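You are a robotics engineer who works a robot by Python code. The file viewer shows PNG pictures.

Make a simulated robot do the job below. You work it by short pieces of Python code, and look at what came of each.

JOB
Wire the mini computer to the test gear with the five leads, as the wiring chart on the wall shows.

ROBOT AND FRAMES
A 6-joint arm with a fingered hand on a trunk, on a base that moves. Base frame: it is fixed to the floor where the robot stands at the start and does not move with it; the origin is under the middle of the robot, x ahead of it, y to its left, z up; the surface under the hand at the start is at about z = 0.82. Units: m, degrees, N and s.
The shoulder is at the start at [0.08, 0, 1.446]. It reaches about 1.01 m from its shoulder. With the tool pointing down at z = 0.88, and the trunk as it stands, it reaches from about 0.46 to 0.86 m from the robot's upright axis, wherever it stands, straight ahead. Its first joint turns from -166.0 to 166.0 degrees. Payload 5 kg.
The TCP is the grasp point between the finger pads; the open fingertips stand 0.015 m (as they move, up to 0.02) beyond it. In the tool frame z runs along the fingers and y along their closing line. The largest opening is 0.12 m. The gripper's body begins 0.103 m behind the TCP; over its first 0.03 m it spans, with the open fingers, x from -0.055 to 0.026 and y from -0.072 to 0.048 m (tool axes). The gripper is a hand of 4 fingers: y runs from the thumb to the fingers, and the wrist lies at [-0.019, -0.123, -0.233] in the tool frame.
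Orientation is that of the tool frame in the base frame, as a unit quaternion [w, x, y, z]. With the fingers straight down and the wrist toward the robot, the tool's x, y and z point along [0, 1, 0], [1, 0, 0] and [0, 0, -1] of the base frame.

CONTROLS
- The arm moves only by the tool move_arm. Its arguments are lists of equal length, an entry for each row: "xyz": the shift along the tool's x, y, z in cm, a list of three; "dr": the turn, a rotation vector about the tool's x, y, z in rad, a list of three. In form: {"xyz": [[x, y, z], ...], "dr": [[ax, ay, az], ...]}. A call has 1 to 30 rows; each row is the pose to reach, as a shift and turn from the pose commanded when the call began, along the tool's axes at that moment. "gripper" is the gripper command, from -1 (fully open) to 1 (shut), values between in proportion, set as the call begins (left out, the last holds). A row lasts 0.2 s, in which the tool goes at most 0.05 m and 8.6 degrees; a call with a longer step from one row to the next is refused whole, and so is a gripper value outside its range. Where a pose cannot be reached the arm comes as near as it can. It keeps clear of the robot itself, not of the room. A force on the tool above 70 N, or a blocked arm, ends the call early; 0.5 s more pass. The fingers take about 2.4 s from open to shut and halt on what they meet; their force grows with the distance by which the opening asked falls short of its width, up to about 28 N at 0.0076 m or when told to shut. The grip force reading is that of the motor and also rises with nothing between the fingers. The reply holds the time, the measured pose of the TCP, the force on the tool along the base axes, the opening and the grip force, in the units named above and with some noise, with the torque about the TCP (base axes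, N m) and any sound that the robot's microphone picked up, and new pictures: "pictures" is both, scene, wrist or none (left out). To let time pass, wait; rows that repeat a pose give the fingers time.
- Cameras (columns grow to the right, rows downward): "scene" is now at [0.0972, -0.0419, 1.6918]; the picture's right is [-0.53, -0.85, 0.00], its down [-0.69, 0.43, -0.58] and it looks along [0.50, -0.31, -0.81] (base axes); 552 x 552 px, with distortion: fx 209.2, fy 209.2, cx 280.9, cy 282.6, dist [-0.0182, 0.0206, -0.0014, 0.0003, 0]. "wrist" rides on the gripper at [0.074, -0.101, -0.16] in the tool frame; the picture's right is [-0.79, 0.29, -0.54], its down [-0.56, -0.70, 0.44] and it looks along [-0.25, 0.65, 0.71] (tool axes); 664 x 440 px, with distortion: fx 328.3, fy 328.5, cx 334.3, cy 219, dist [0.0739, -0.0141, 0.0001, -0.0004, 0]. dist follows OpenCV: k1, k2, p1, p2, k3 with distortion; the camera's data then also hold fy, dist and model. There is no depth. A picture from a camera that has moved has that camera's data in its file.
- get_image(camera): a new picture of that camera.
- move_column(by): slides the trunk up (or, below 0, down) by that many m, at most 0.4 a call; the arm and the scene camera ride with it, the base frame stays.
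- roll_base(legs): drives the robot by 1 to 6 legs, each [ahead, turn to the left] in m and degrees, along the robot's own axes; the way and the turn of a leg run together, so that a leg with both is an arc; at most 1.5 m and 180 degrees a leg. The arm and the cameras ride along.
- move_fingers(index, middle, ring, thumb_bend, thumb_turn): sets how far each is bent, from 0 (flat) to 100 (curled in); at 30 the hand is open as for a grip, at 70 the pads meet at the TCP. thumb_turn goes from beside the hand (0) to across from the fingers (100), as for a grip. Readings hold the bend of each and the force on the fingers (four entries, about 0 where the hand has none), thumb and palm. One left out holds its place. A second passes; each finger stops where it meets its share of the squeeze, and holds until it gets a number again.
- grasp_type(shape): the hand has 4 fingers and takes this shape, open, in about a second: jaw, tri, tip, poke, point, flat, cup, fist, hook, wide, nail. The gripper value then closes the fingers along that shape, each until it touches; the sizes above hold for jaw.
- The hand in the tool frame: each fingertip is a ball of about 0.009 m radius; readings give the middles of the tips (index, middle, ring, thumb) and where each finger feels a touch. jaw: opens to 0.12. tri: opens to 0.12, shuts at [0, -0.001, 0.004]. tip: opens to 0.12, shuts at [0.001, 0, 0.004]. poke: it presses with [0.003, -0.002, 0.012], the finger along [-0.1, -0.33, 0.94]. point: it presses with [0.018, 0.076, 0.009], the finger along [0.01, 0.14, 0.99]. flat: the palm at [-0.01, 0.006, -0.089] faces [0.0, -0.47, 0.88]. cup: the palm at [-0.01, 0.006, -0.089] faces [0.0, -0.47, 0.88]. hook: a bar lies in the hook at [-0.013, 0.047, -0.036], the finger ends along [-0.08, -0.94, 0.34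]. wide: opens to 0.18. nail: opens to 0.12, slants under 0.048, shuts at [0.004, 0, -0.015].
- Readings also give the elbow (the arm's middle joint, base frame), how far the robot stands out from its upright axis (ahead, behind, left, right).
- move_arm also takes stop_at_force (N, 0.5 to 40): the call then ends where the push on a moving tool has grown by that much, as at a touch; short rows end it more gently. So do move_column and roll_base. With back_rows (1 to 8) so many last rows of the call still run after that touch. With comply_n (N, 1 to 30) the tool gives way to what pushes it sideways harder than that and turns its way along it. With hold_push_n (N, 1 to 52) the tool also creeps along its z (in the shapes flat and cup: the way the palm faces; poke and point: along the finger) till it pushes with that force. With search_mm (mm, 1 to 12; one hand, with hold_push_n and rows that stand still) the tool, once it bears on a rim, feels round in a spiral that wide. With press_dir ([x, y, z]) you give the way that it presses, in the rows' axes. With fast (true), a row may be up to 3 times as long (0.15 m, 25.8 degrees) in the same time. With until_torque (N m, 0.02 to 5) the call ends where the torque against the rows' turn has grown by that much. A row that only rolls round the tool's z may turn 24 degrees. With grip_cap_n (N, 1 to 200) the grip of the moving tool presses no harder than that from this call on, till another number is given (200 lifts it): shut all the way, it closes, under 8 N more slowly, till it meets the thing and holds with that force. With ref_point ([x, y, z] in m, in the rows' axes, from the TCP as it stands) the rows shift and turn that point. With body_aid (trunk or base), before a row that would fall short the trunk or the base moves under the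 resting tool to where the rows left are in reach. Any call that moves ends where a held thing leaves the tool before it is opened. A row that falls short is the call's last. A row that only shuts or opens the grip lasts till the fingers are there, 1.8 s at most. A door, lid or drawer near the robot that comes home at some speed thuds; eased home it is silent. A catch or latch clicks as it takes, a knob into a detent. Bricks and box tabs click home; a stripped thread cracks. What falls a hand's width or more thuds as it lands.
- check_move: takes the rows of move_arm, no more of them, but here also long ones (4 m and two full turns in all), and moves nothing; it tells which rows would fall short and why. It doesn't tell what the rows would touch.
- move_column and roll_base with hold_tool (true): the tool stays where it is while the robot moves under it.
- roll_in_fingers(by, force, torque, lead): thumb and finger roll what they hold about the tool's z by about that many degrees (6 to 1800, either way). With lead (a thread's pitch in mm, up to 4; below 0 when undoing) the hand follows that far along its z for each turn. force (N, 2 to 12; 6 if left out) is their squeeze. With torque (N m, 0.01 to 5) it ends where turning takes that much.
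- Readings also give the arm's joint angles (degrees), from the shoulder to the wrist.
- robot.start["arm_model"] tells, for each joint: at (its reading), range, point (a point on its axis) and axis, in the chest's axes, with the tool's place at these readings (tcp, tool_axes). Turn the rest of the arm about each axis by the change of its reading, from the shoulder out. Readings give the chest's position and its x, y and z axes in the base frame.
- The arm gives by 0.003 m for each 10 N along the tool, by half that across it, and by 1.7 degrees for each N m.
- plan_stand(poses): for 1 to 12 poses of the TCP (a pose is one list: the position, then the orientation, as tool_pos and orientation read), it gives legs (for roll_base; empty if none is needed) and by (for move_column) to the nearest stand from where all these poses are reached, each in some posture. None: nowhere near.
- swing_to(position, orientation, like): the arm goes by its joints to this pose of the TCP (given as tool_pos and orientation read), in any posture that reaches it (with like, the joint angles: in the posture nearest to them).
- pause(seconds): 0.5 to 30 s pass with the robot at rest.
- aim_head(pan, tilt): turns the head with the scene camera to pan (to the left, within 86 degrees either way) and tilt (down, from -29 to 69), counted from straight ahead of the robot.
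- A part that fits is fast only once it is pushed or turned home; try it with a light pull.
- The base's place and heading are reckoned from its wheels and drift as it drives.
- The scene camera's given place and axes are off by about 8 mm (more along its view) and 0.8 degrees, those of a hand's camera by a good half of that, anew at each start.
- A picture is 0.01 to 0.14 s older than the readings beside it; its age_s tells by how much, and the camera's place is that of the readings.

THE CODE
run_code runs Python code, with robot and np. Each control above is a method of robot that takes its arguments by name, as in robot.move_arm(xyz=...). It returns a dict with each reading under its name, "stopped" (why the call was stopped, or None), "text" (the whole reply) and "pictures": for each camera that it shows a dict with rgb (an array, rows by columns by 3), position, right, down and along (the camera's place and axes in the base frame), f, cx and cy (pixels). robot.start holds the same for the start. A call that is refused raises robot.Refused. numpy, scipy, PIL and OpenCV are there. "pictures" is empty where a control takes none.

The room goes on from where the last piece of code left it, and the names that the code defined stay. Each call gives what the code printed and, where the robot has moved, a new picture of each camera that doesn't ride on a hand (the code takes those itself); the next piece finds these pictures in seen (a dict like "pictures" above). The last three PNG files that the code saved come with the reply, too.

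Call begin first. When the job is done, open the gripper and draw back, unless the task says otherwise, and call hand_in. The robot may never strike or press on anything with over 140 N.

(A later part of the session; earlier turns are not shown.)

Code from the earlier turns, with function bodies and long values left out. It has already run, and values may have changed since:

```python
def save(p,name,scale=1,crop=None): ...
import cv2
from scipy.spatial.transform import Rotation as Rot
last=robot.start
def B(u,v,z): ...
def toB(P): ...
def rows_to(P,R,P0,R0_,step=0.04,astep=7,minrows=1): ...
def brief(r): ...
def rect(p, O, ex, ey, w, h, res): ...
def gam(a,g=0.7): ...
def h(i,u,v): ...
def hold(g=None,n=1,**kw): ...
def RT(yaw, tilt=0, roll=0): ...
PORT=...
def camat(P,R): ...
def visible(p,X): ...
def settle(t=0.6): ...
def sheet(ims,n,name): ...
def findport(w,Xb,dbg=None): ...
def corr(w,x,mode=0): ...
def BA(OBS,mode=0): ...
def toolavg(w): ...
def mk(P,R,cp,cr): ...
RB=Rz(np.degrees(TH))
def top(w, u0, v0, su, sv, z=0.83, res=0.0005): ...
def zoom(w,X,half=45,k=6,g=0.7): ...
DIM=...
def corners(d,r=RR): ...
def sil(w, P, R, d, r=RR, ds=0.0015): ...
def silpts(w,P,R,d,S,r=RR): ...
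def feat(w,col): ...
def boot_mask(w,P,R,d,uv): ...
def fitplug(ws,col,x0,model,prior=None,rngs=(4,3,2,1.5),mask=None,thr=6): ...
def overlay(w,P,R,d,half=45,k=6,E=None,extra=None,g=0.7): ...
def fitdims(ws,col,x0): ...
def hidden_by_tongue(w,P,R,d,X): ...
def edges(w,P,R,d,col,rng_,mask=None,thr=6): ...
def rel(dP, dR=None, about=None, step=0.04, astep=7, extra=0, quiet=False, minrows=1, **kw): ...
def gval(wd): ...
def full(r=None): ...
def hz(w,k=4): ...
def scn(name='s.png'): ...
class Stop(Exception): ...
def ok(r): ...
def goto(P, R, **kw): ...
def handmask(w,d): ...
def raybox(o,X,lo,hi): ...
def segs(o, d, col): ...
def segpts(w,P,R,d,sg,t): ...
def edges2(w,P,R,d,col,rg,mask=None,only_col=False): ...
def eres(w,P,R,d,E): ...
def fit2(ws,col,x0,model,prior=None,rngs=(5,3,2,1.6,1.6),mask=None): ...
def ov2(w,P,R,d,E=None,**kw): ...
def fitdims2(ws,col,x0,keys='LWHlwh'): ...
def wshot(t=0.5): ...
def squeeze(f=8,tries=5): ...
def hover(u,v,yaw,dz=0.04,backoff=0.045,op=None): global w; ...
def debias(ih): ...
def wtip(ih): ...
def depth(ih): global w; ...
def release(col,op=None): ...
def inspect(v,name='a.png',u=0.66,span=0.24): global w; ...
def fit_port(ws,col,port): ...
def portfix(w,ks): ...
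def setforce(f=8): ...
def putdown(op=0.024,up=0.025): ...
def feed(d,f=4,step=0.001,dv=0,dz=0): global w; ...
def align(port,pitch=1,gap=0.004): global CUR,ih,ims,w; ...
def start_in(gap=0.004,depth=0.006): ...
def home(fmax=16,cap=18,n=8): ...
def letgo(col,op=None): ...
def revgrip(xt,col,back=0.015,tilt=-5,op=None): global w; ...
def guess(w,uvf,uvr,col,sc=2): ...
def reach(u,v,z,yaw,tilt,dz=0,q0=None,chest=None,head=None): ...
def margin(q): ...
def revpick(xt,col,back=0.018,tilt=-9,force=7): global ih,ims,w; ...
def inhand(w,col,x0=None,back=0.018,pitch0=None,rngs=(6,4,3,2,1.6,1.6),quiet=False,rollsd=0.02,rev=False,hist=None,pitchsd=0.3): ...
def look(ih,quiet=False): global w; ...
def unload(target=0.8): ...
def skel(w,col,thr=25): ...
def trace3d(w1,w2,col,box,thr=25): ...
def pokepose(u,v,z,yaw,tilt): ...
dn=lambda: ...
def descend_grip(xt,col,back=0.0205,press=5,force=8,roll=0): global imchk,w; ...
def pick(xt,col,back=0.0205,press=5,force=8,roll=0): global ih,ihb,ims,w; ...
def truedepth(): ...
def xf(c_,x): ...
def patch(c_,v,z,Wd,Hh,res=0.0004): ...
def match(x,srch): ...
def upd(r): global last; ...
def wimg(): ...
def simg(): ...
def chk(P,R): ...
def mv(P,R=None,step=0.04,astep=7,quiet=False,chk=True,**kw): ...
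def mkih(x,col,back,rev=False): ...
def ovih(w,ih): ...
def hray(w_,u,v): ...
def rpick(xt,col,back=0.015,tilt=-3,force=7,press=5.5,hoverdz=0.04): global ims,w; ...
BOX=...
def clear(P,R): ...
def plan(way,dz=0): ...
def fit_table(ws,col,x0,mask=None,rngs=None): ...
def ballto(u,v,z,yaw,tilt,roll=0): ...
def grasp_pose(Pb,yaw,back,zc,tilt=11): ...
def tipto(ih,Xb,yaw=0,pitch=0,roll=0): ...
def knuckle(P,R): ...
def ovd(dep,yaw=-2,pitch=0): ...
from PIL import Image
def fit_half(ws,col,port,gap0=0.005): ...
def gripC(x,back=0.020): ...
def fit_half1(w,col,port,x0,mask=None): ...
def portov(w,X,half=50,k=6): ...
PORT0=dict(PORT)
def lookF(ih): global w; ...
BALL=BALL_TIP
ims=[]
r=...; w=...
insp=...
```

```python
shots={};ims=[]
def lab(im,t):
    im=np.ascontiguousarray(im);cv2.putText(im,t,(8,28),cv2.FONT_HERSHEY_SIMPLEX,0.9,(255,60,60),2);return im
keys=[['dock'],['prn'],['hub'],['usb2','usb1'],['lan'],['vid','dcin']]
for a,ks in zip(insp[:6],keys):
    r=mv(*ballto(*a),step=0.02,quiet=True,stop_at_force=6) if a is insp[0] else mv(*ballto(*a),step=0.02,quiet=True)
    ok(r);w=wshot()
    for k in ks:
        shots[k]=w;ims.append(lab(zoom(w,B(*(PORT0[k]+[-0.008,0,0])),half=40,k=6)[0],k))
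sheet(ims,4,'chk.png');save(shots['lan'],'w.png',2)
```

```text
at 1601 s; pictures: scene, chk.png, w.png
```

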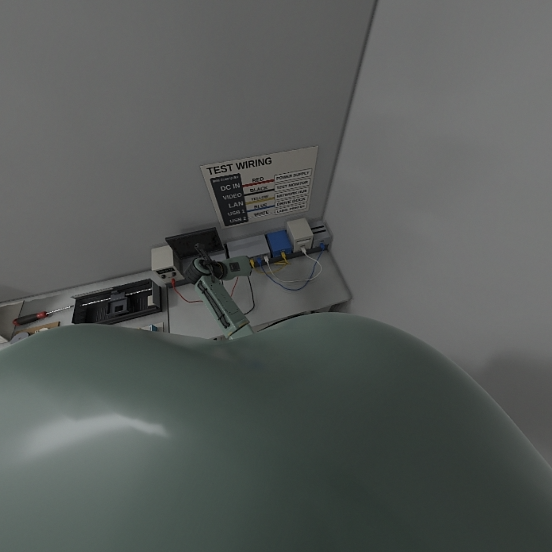

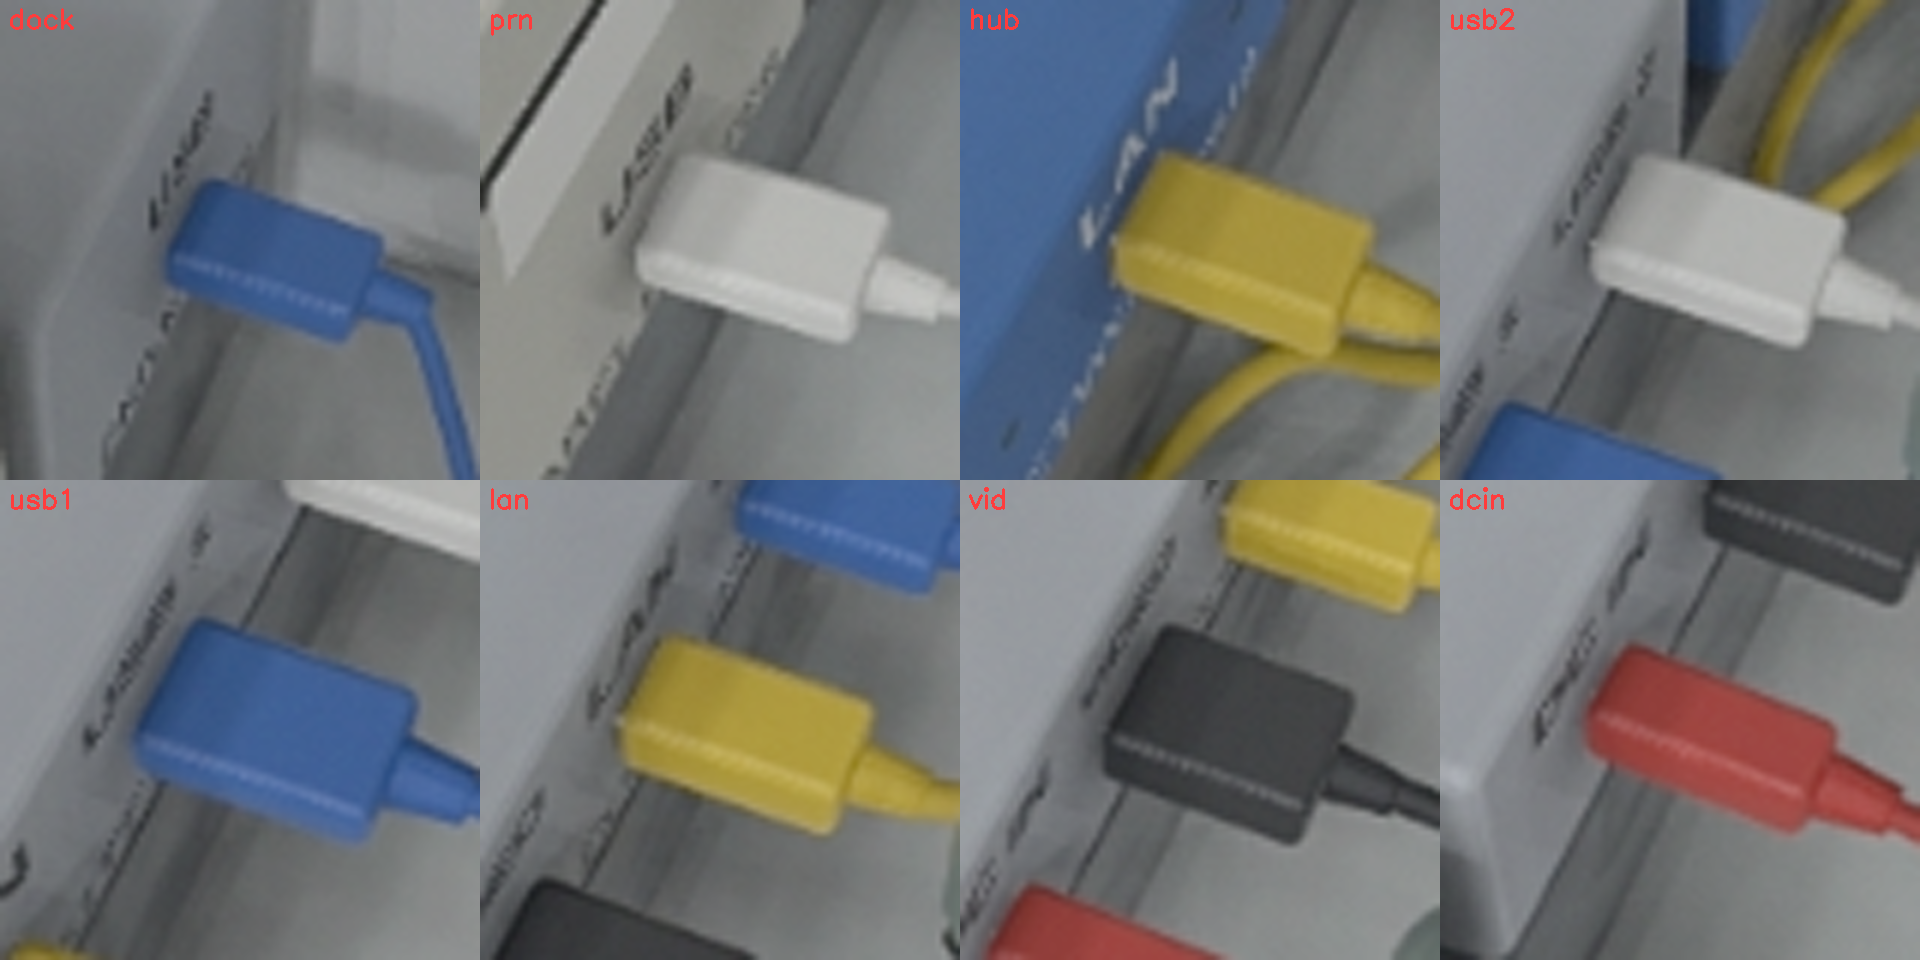

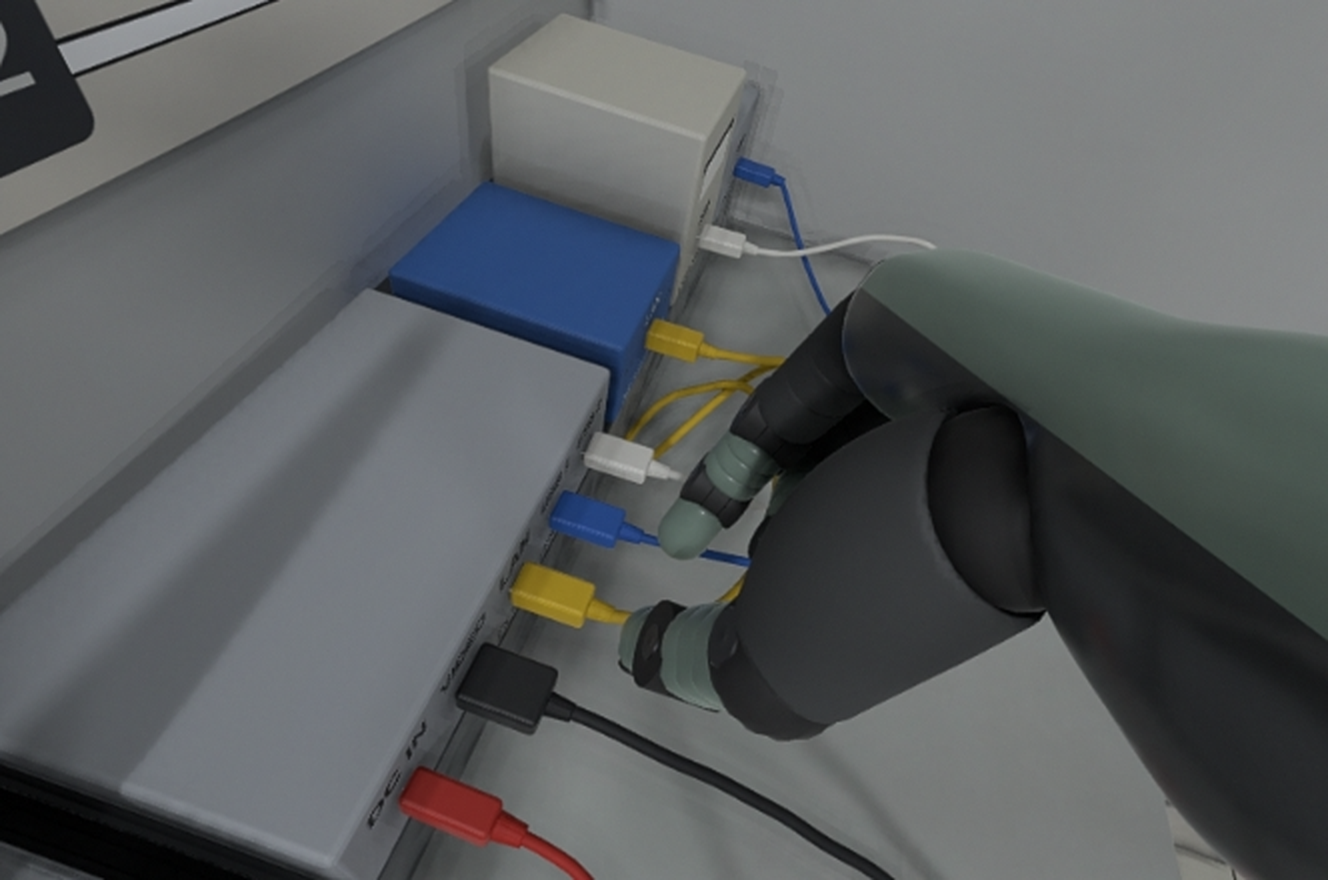

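```python
ims=[]
P,R=ballto(0.712,-0.19,0.94,0,12);print(clear(P,R))
ok(mv(P,R,step=0.02,quiet=True));w=wshot();wg=w;print(toB(w['position']))
Image.fromarray(gam(w['rgb'])[170:420,200:400]).resize((1000,1250),Image.BICUBIC).save('g.png')
ok(mv(*ballto(0.70,-0.105,0.95,0,25),step=0.02,quiet=True))
for a,ks in zip(insp[6:],[['mvid'],[],['psu']]):
    ok(mv(*ballto(*a),step=0.02,quiet=True));w=wshot()
    for k in ks:
        shots[k]=w;ims.append(lab(zoom(w,B(*(PORT0[k]+[-0.008,0,0])),half=50,k=6)[0],k))
sheet(ims,2,'chk.png');save(w,'w.png',2)
```

```text
(45, 'box3/1')
[ 0.7526 -0.0869  1.1167]
SHORT by [ 0.0007 -0.0029  0.0043]
at 1610 s; pictures: scene, g.png, chk.png, w.png
```

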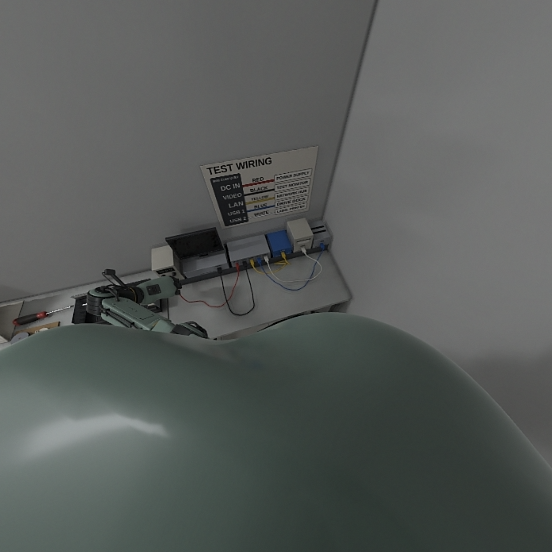

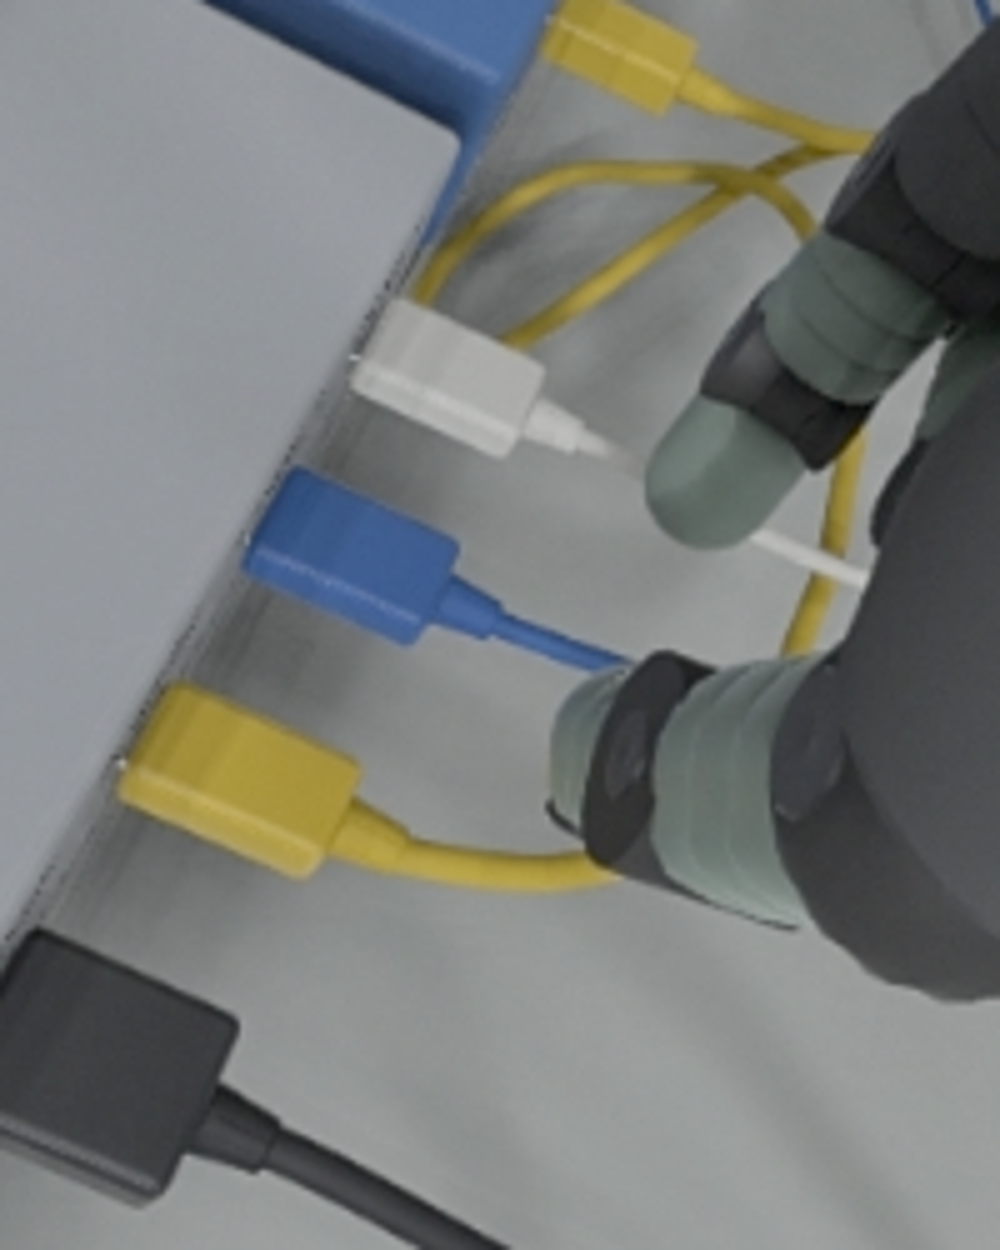

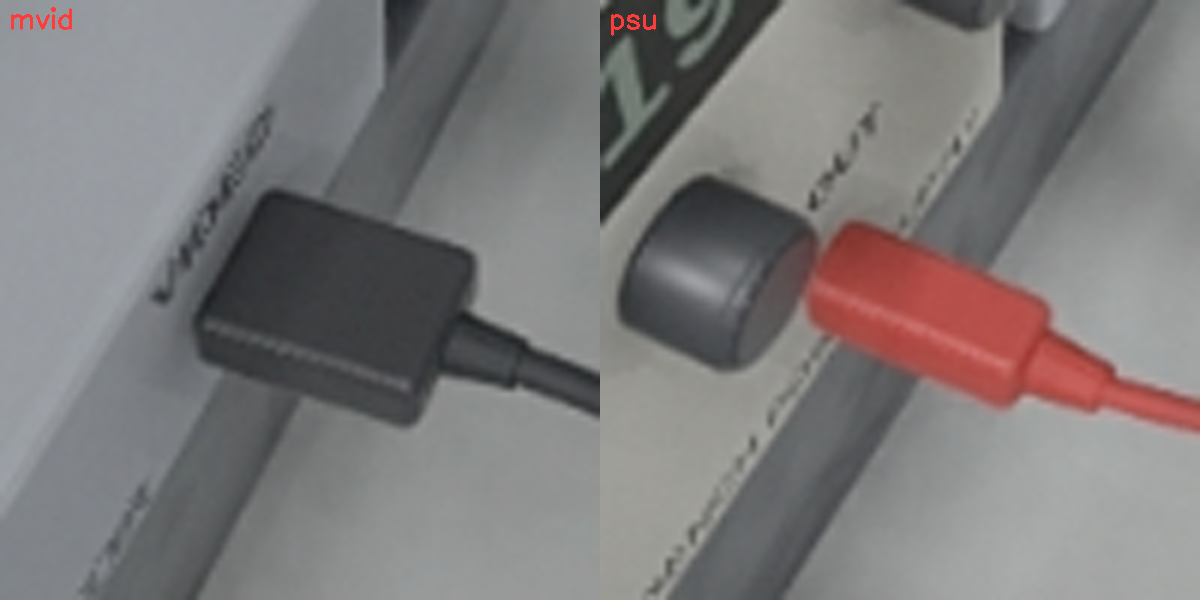

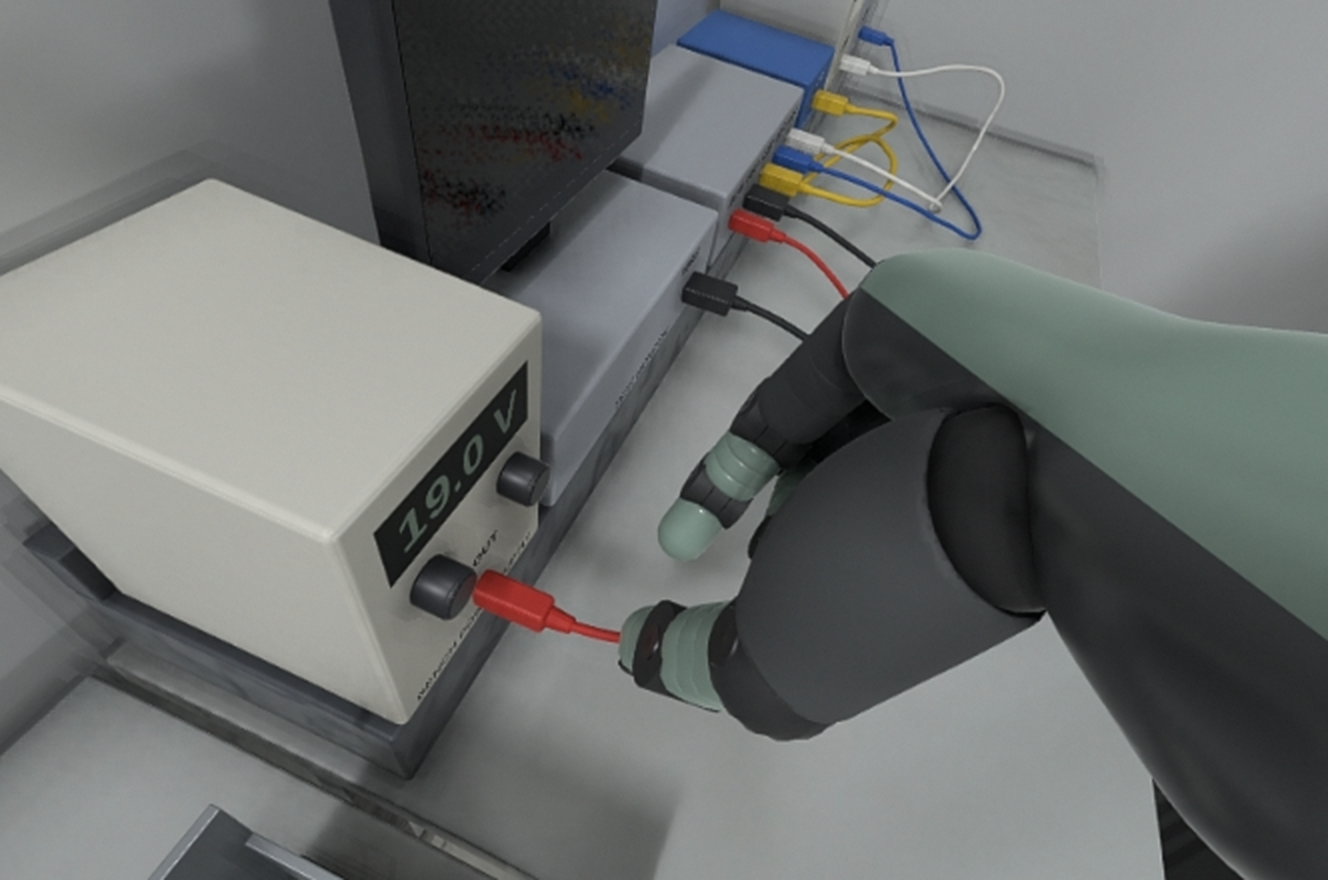

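```python
PORT['usb1']=PORT0['usb1'].copy()
def fit_seat(ws,col,port):
    d=DIM[col];X=PORT0[port]+[0,0.0006,0]
    def model(x,i): return B(*(X+x[:3])),RB@Rot.from_euler('ZYX',[x[3],-x[4],x[5]]).as_matrix(),dict(d,l=0.0012,c=0.001)
    x0=np.zeros(6);x0[0]=0.0015
    x,cov,q,E=fit2(ws,col,x0,model,lambda x:np.r_[x[1]/0.001,x[2]/0.0002,x[3]/0.06,x[4:]/0.02],rngs=(5,4,3,2.6))
    print(port,'front u mm',(x[0]*1000).round(1),(x[1:3]*1000).round(1),np.degrees(x[3:]).round(1),q)
    return ov2(ws[0],*model(x,0),E=E[0],half=40,k=6)
ims=[]
for W_ in (wg,shots['usb2'],shots['lan']):
    for c,k in (('w','usb2'),('b','usb1'),('y','lan'),('k','vid')):
        try:
            im=fit_seat([W_],c,k)
            if W_ is wg: ims.append(im)
        except Exception as e: print(k,e)
    print()
sheet(ims,4,'chk.png')
Image.fromarray(gam(wg['rgb'])[220:310,235:325]).resize((1260,1260),Image.BICUBIC).save('g.png')
```

```text
usb2 front u mm 1.4 [-0.8 -0. ] [ 1.4 -0.1  0.2] (77, 1.52)
usb1 front u mm 2.1 [-0.9 -0.1] [1.1 0.5 0.3] (86, 0.44)
lan front u mm 1.7 [-0.8  0.1] [0.7 0.8 1. ] (94, 0.62)
vid front u mm 2.1 [-0.7 -0. ] [-0.4  1.5 -0.1] (118, 5.36)

usb2 front u mm 1.2 [-0.9  0. ] [ 1.6  0.3 -0. ] (84, 1.08)
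usb1 front u mm 2.0 [-0.8 -0.1] [ 1.1  0.5 -0.3] (96, 0.71)
lan front u mm 1.6 [-0.7  0.1] [1.  1.3 0.7] (103, 1.05)
vid front u mm 1.5 [0. 0.] [0. 0. 0.] (5, 0.0)

usb2 front u mm 1.8 [-0.2 -0. ] [ 2.4  1.4 -0.2] (71, 0.64)
usb1 front u mm 2.4 [-0.2 -0.1] [ 1.1 -0.   0.6] (77, 0.57)
lan front u mm 2.0 [-0.1  0. ] [0.5 0.  0.4] (84, 0.51)
vid front u mm 2.4 [ 0.1 -0. ] [-0.1  1.9 -0.2] (109, 0.76)
at 1610 s; pictures: chk.png, g.png
```

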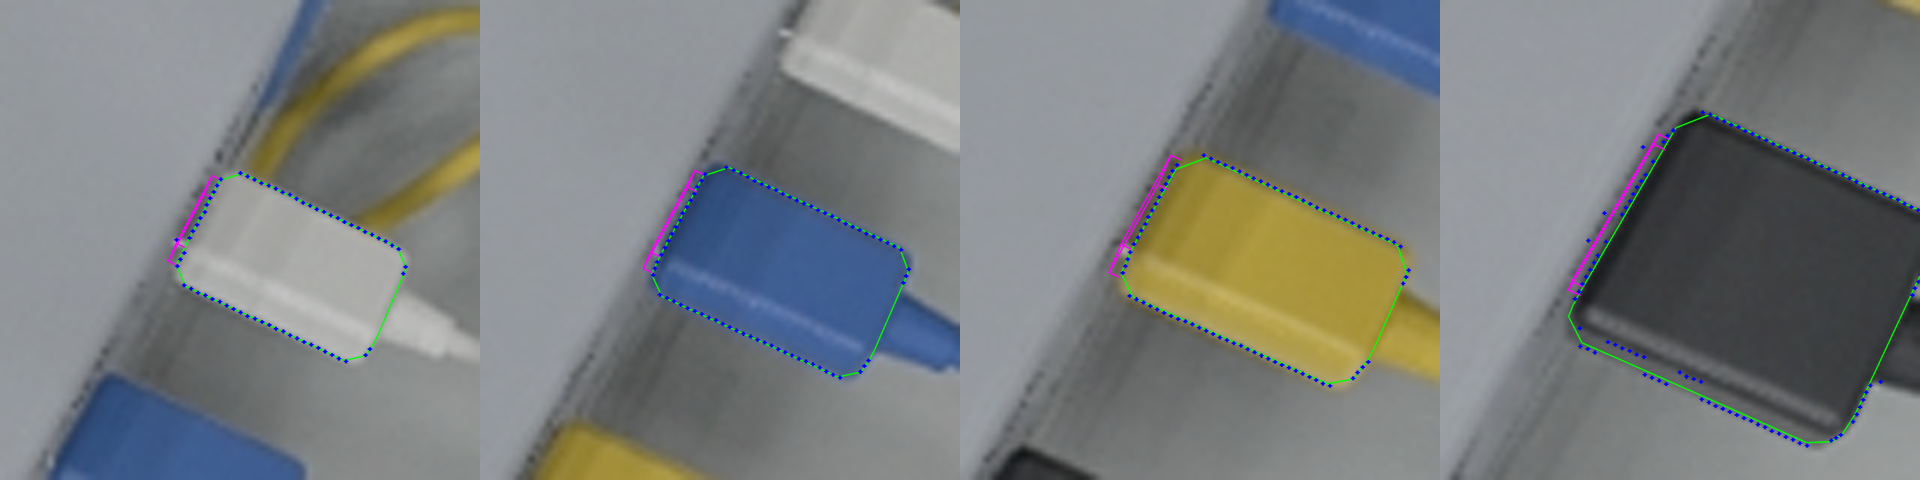

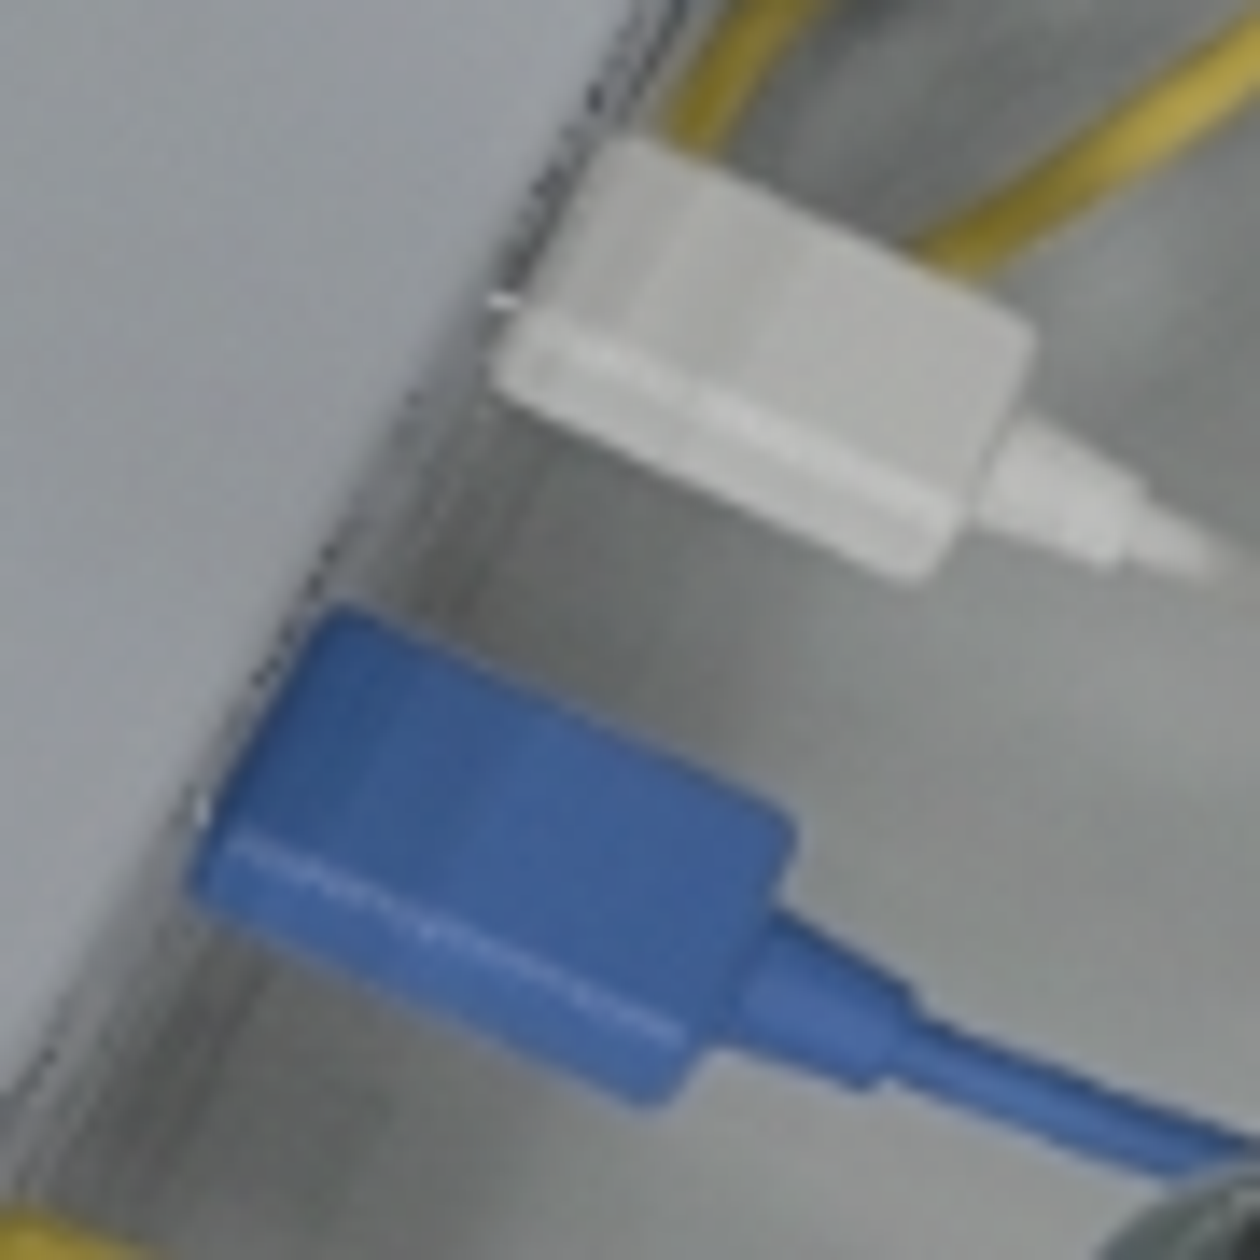

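```python
for a in [(0.69,0.09,0.955,3,25),(0.69,-0.05,0.955,0,25),(0.70,-0.20,0.95,0,25)]:
    ok(mv(*ballto(*a),step=0.025,quiet=True))
r=hold(gval(0.011),5,grip_cap_n=10)
CUR='usb2';X=PORT0[CUR]
ok(mv(*ballto(0.712,-0.2345,0.925,1,25),step=0.01,quiet=True));w=wshot();full()
def fit_seat2(w,col,port,mask=None):
    d=DIM[col];X=PORT0[port]
    def model(x,i): return B(*(X+x[:3])),RB@Rot.from_euler('ZYX',[x[3],-x[4],x[5]]).as_matrix(),dict(d,l=0.0012,c=0.001)
    x0=np.zeros(6);x0[0]=0.0018
    x,cov,q,E=fit2([w],col,x0,model,lambda x:np.r_[x[1]/0.001,x[2]/0.0003,x[3]/0.06,x[4:]/0.02],rngs=(5,4,3,2.6),mask=mask)
    print(port,'front u mm',(x[0]*1000).round(1),(x[1:3]*1000).round(1),np.degrees(x[3:]).round(1),q)
    return x,ov2(w,*model(x,0),E=E[0],half=50,k=6)
xw,im=fit_seat2(w,'w','usb2');xb,im2=fit_seat2(w,'b','usb1')
sheet([im,im2],2,'chk.png');save(w,'w.png',2)
```

```text
{'mean force': [-0.01, -0.05, -0.14], 'wrist_torque': [-0.01, 0.02, -0.04], 'gripper_width': 0.0093, 'finger_force': 0.1, 'bend': [65.0, 93.0, 95.0, 67.0, 100.0], 'finger forces': [0.0, 0.0, 0.0, 0.0, 0.0, 0.1]} tips [0.0019, 0.015, 0.0054] [0.0, -0.0155, 0.004]
usb2 front u mm 2.1 [ 0.3 -0.1] [ 1.5  0.1 -0.1] (89, 1.25)
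usb1 front u mm 3.0 [ 0.2 -0.5] [1.  0.5 0.2] (102, 0.74)
at 1619 s; pictures: scene, chk.png, w.png
```

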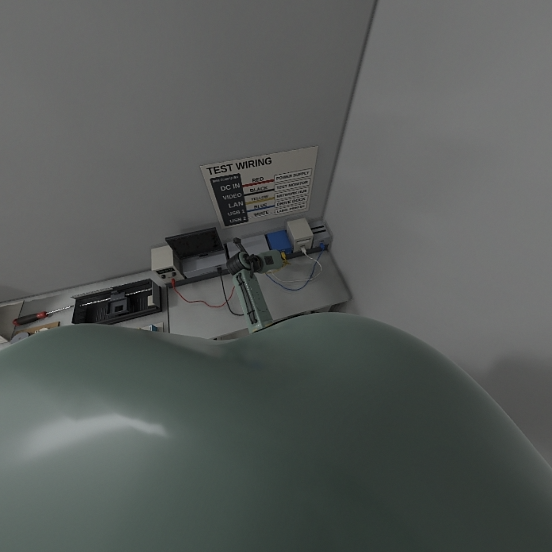

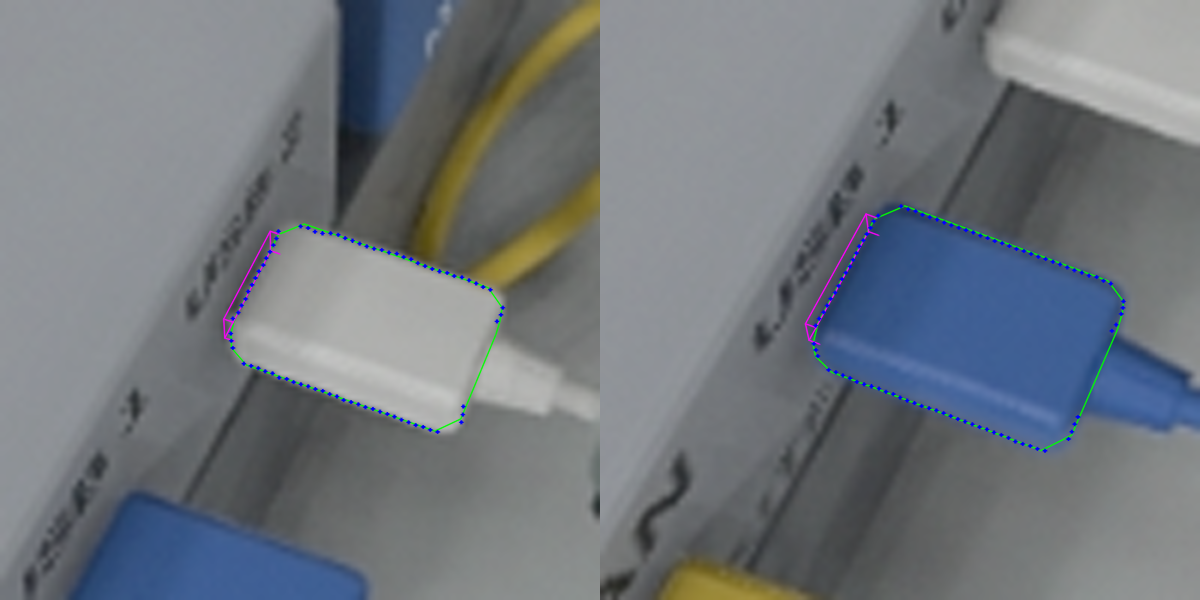

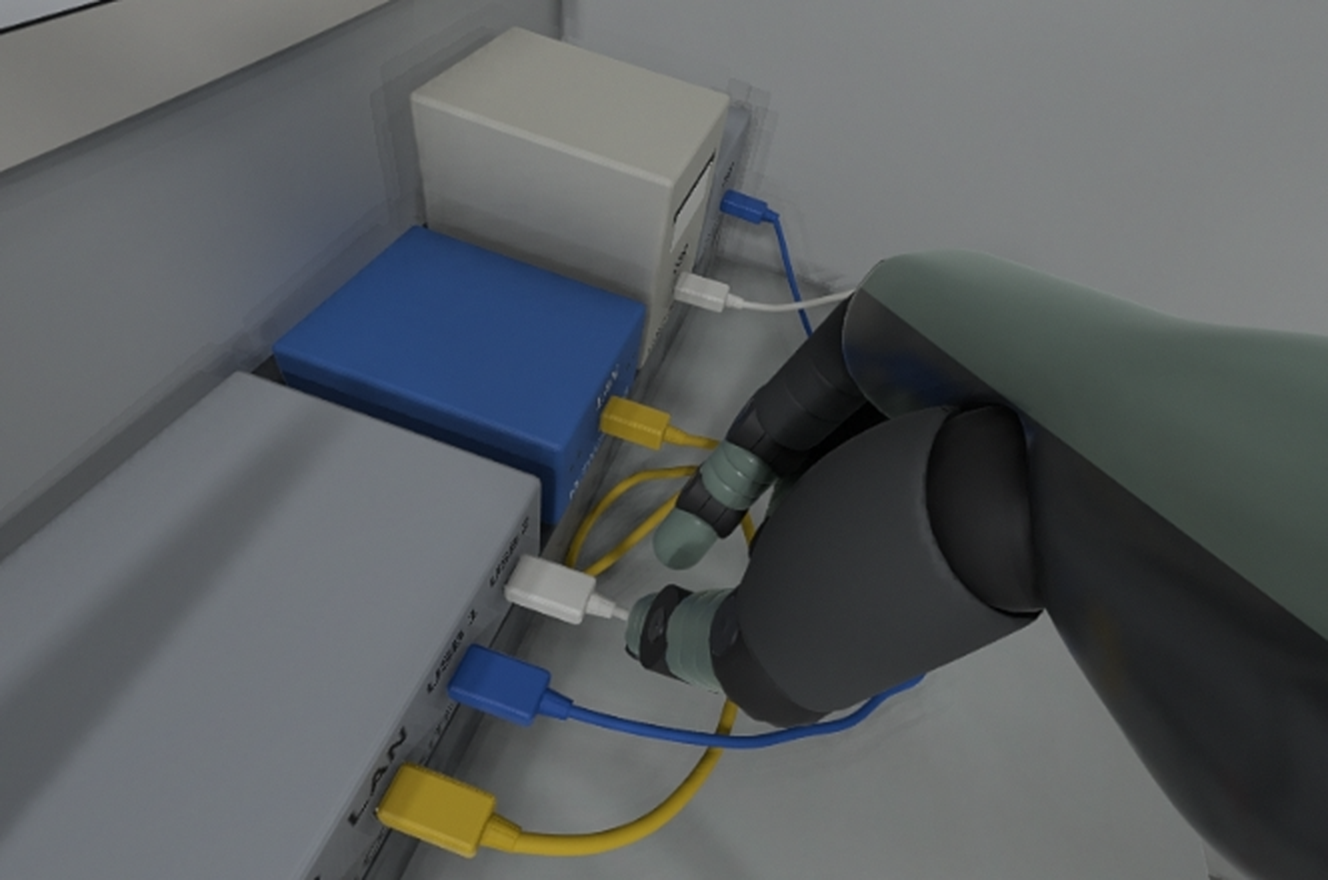

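```python
r=goto(*ballto(0.7245,-0.2348,0.910,1,25),step=0.004,stop_at_force=2,quiet=True);print(r['stopped']);w=wshot()
xw,im=fit_seat2(w,'w','usb2',handmask(w,None));ims=[hz(w)]
vc=X[1]+xw[1]-0.036*np.sin(xw[3]);print(vc)
r=goto(*ballto(0.7245,vc-0.0003,0.8952,1,25),step=0.003,stop_at_force=2,quiet=True);print(r['stopped']);w=wshot();full();ims.append(hz(w))
print(toB(w['P']+w['R']@BALL))
if not r['stopped']:
    r=hold(gval(0.0065),4,grip_cap_n=10);w=wshot();full();ims.append(hz(w))
sheet(ims,3,'chk.png')
```

```text
None
usb2 front u mm 2.5 [ 0.7 -0.1] [ 2.1  1.4 -0.2] (93, 1.8)
-0.23453571085835648
None
{'mean force': [0.13, -0.27, 0.2], 'wrist_torque': [-0.02, 0.03, 0.0], 'gripper_width': 0.0093, 'finger_force': 0.0, 'bend': [65.0, 93.0, 95.0, 67.0, 100.0], 'finger forces': [0.0, 0.1, 0.0, 0.0, 0.0, 0.0]} tips [0.0019, 0.015, 0.0054] [0.0, -0.0155, 0.004]
[ 0.7241 -0.2365  0.8954]
{'mean force': [0.12, -0.08, 0.16], 'wrist_torque': [-0.02, 0.02, -0.02], 'gripper_width': 0.0058, 'finger_force': 0.1, 'bend': [66.0, 93.0, 95.0, 68.0, 100.0], 'finger forces': [0.0, 0.0, 0.1, 0.1, 0.1, 0.1]} tips [0.0024, 0.0127, 0.0051] [0.001, -0.0131, 0.0042]
at 1625 s; pictures: scene, chk.png
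```

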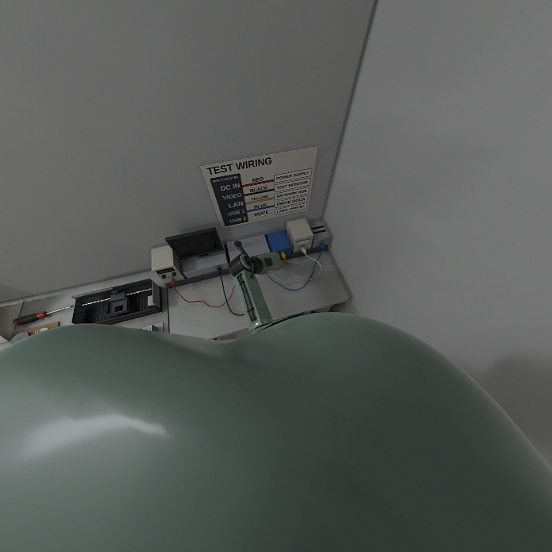

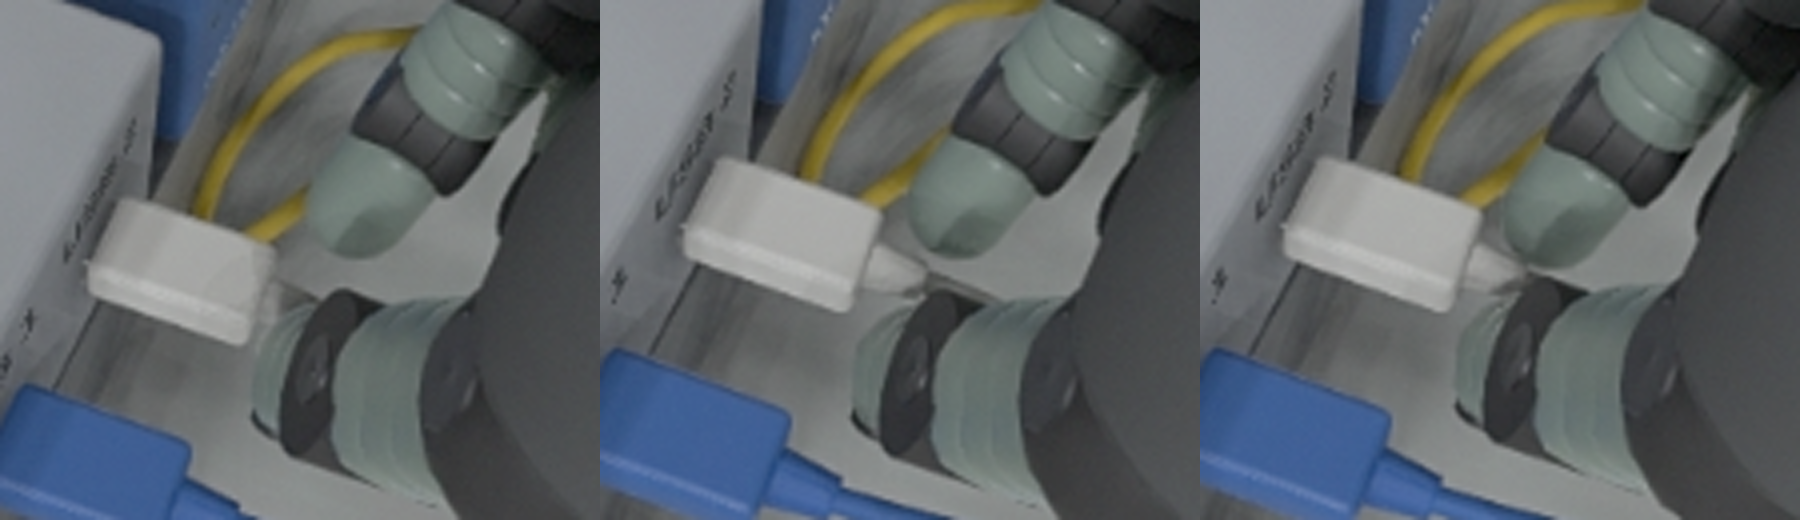

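```python
def push(d,f=4,dv=0,dz=0):
    global w
    r=rel(B(d,dv,dz),step=0.001,stop_at_force=f,quiet=True);w=wshot()
    ex=[l for l in r['text'].split('\n')+last['text'].split('\n') if 'heard' in l]
    r['F']=toB(last['mean force'])
    print('push',round(d*1000,1),'F',r['F'].round(1),'ff',last['finger forces'],'w',last['gripper_width'],'ball',toB(w['P']+w['R']@BALL),ex,bool(r['stopped']));return r
ims=[]
xw,im=fit_seat2(w,'w','usb2',handmask(w,None));vb=toB(w['P']+w['R']@BALL)[1];dv=X[1]+xw[1]-0.032*np.sin(xw[3])-vb-0.0002;print(dv)
r=push(0.004,2,dv=float(np.clip(dv,-0.0015,0.0015)));ims.append(hz(w))
for i in range(7):
    r=push(0.0015,4,dv=float(np.clip(r['F'][1]*0.00015,-0.0004,0.0004)));ims.append(hz(w))
    if r['F'][0]<-11 or abs(r['F'][1])>4 or abs(r['F'][2])>4: break
sheet(ims[-6:],3,'chk.png');full()
```

```text
usb2 front u mm 1.5 [-0.6 -0.2] [2.  1.2 0.3] (98, 1.27)
0.0006082426193840864
push 4.0 F [-0.5  0.  -0.4] ff [0.6, 0.1, 0.1, 0.0, 0.0, 0.0] w 0.0057 ball [ 0.7281 -0.2355  0.8954] [] False
push 1.5 F [-1.7 -0.3  0. ] ff [1.4, 0.0, 0.0, 0.1, 0.4, 0.1] w 0.0057 ball [ 0.7284 -0.2355  0.8954] [] False
push 1.5 F [-2.8 -0.3 -0. ] ff [7.1, 0.0, 0.1, 0.0, 6.4, 0.1] w 0.0088 ball [ 0.7307 -0.2368  0.8962] [] False
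push 1.5 F [-4.4 -0.9  0.5] ff [3.8, 0.1, 0.1, 0.1, 2.9, 0.0] w 0.0034 ball [ 0.7308 -0.2362  0.8962] [] False
push 1.5 F [-6.4 -1.4  0. ] ff [4.1, 0.0, 0.0, 0.0, 3.6, 0.0] w 0.0036 ball [ 0.7319 -0.2358  0.8953] [] False
push 1.5 F [-5.9  0.   0.3] ff [3.0, 0.0, 0.0, 0.1, 5.1, 0.0] w 0.0036 ball [ 0.7325 -0.2354  0.8959] [] False
push 1.5 F [-6.8  0.1  0.2] ff [2.6, 0.0, 0.1, 0.0, 5.9, 0.0] w 0.0036 ball [ 0.7347 -0.235   0.8958] [] False
push 1.5 F [-8.   0.5  0.6] ff [2.4, 0.0, 0.0, 0.0, 7.3, 0.0] w 0.0036 ball [ 0.7361 -0.2347  0.8967] [] False
{'mean force': [-7.29, 3.39, 0.64], 'wrist_torque': [0.03, 0.05, 0.04], 'gripper_width': 0.0036, 'finger_force': 0.5, 'bend': [65.0, 94.0, 96.0, 68.0, 100.0], 'finger forces': [2.4, 0.0, 0.0, 0.0, 7.3, 0.0], 'touch': [[0.0021, 0.0064, 0.006], None, None, [-0.0015, -0.0088, 0.0058]]} tips [0.0023, 0.0126, 0.0059] [-0.005, -0.0144, 0.0043]
at 1635 s; pictures: scene, chk.png
```

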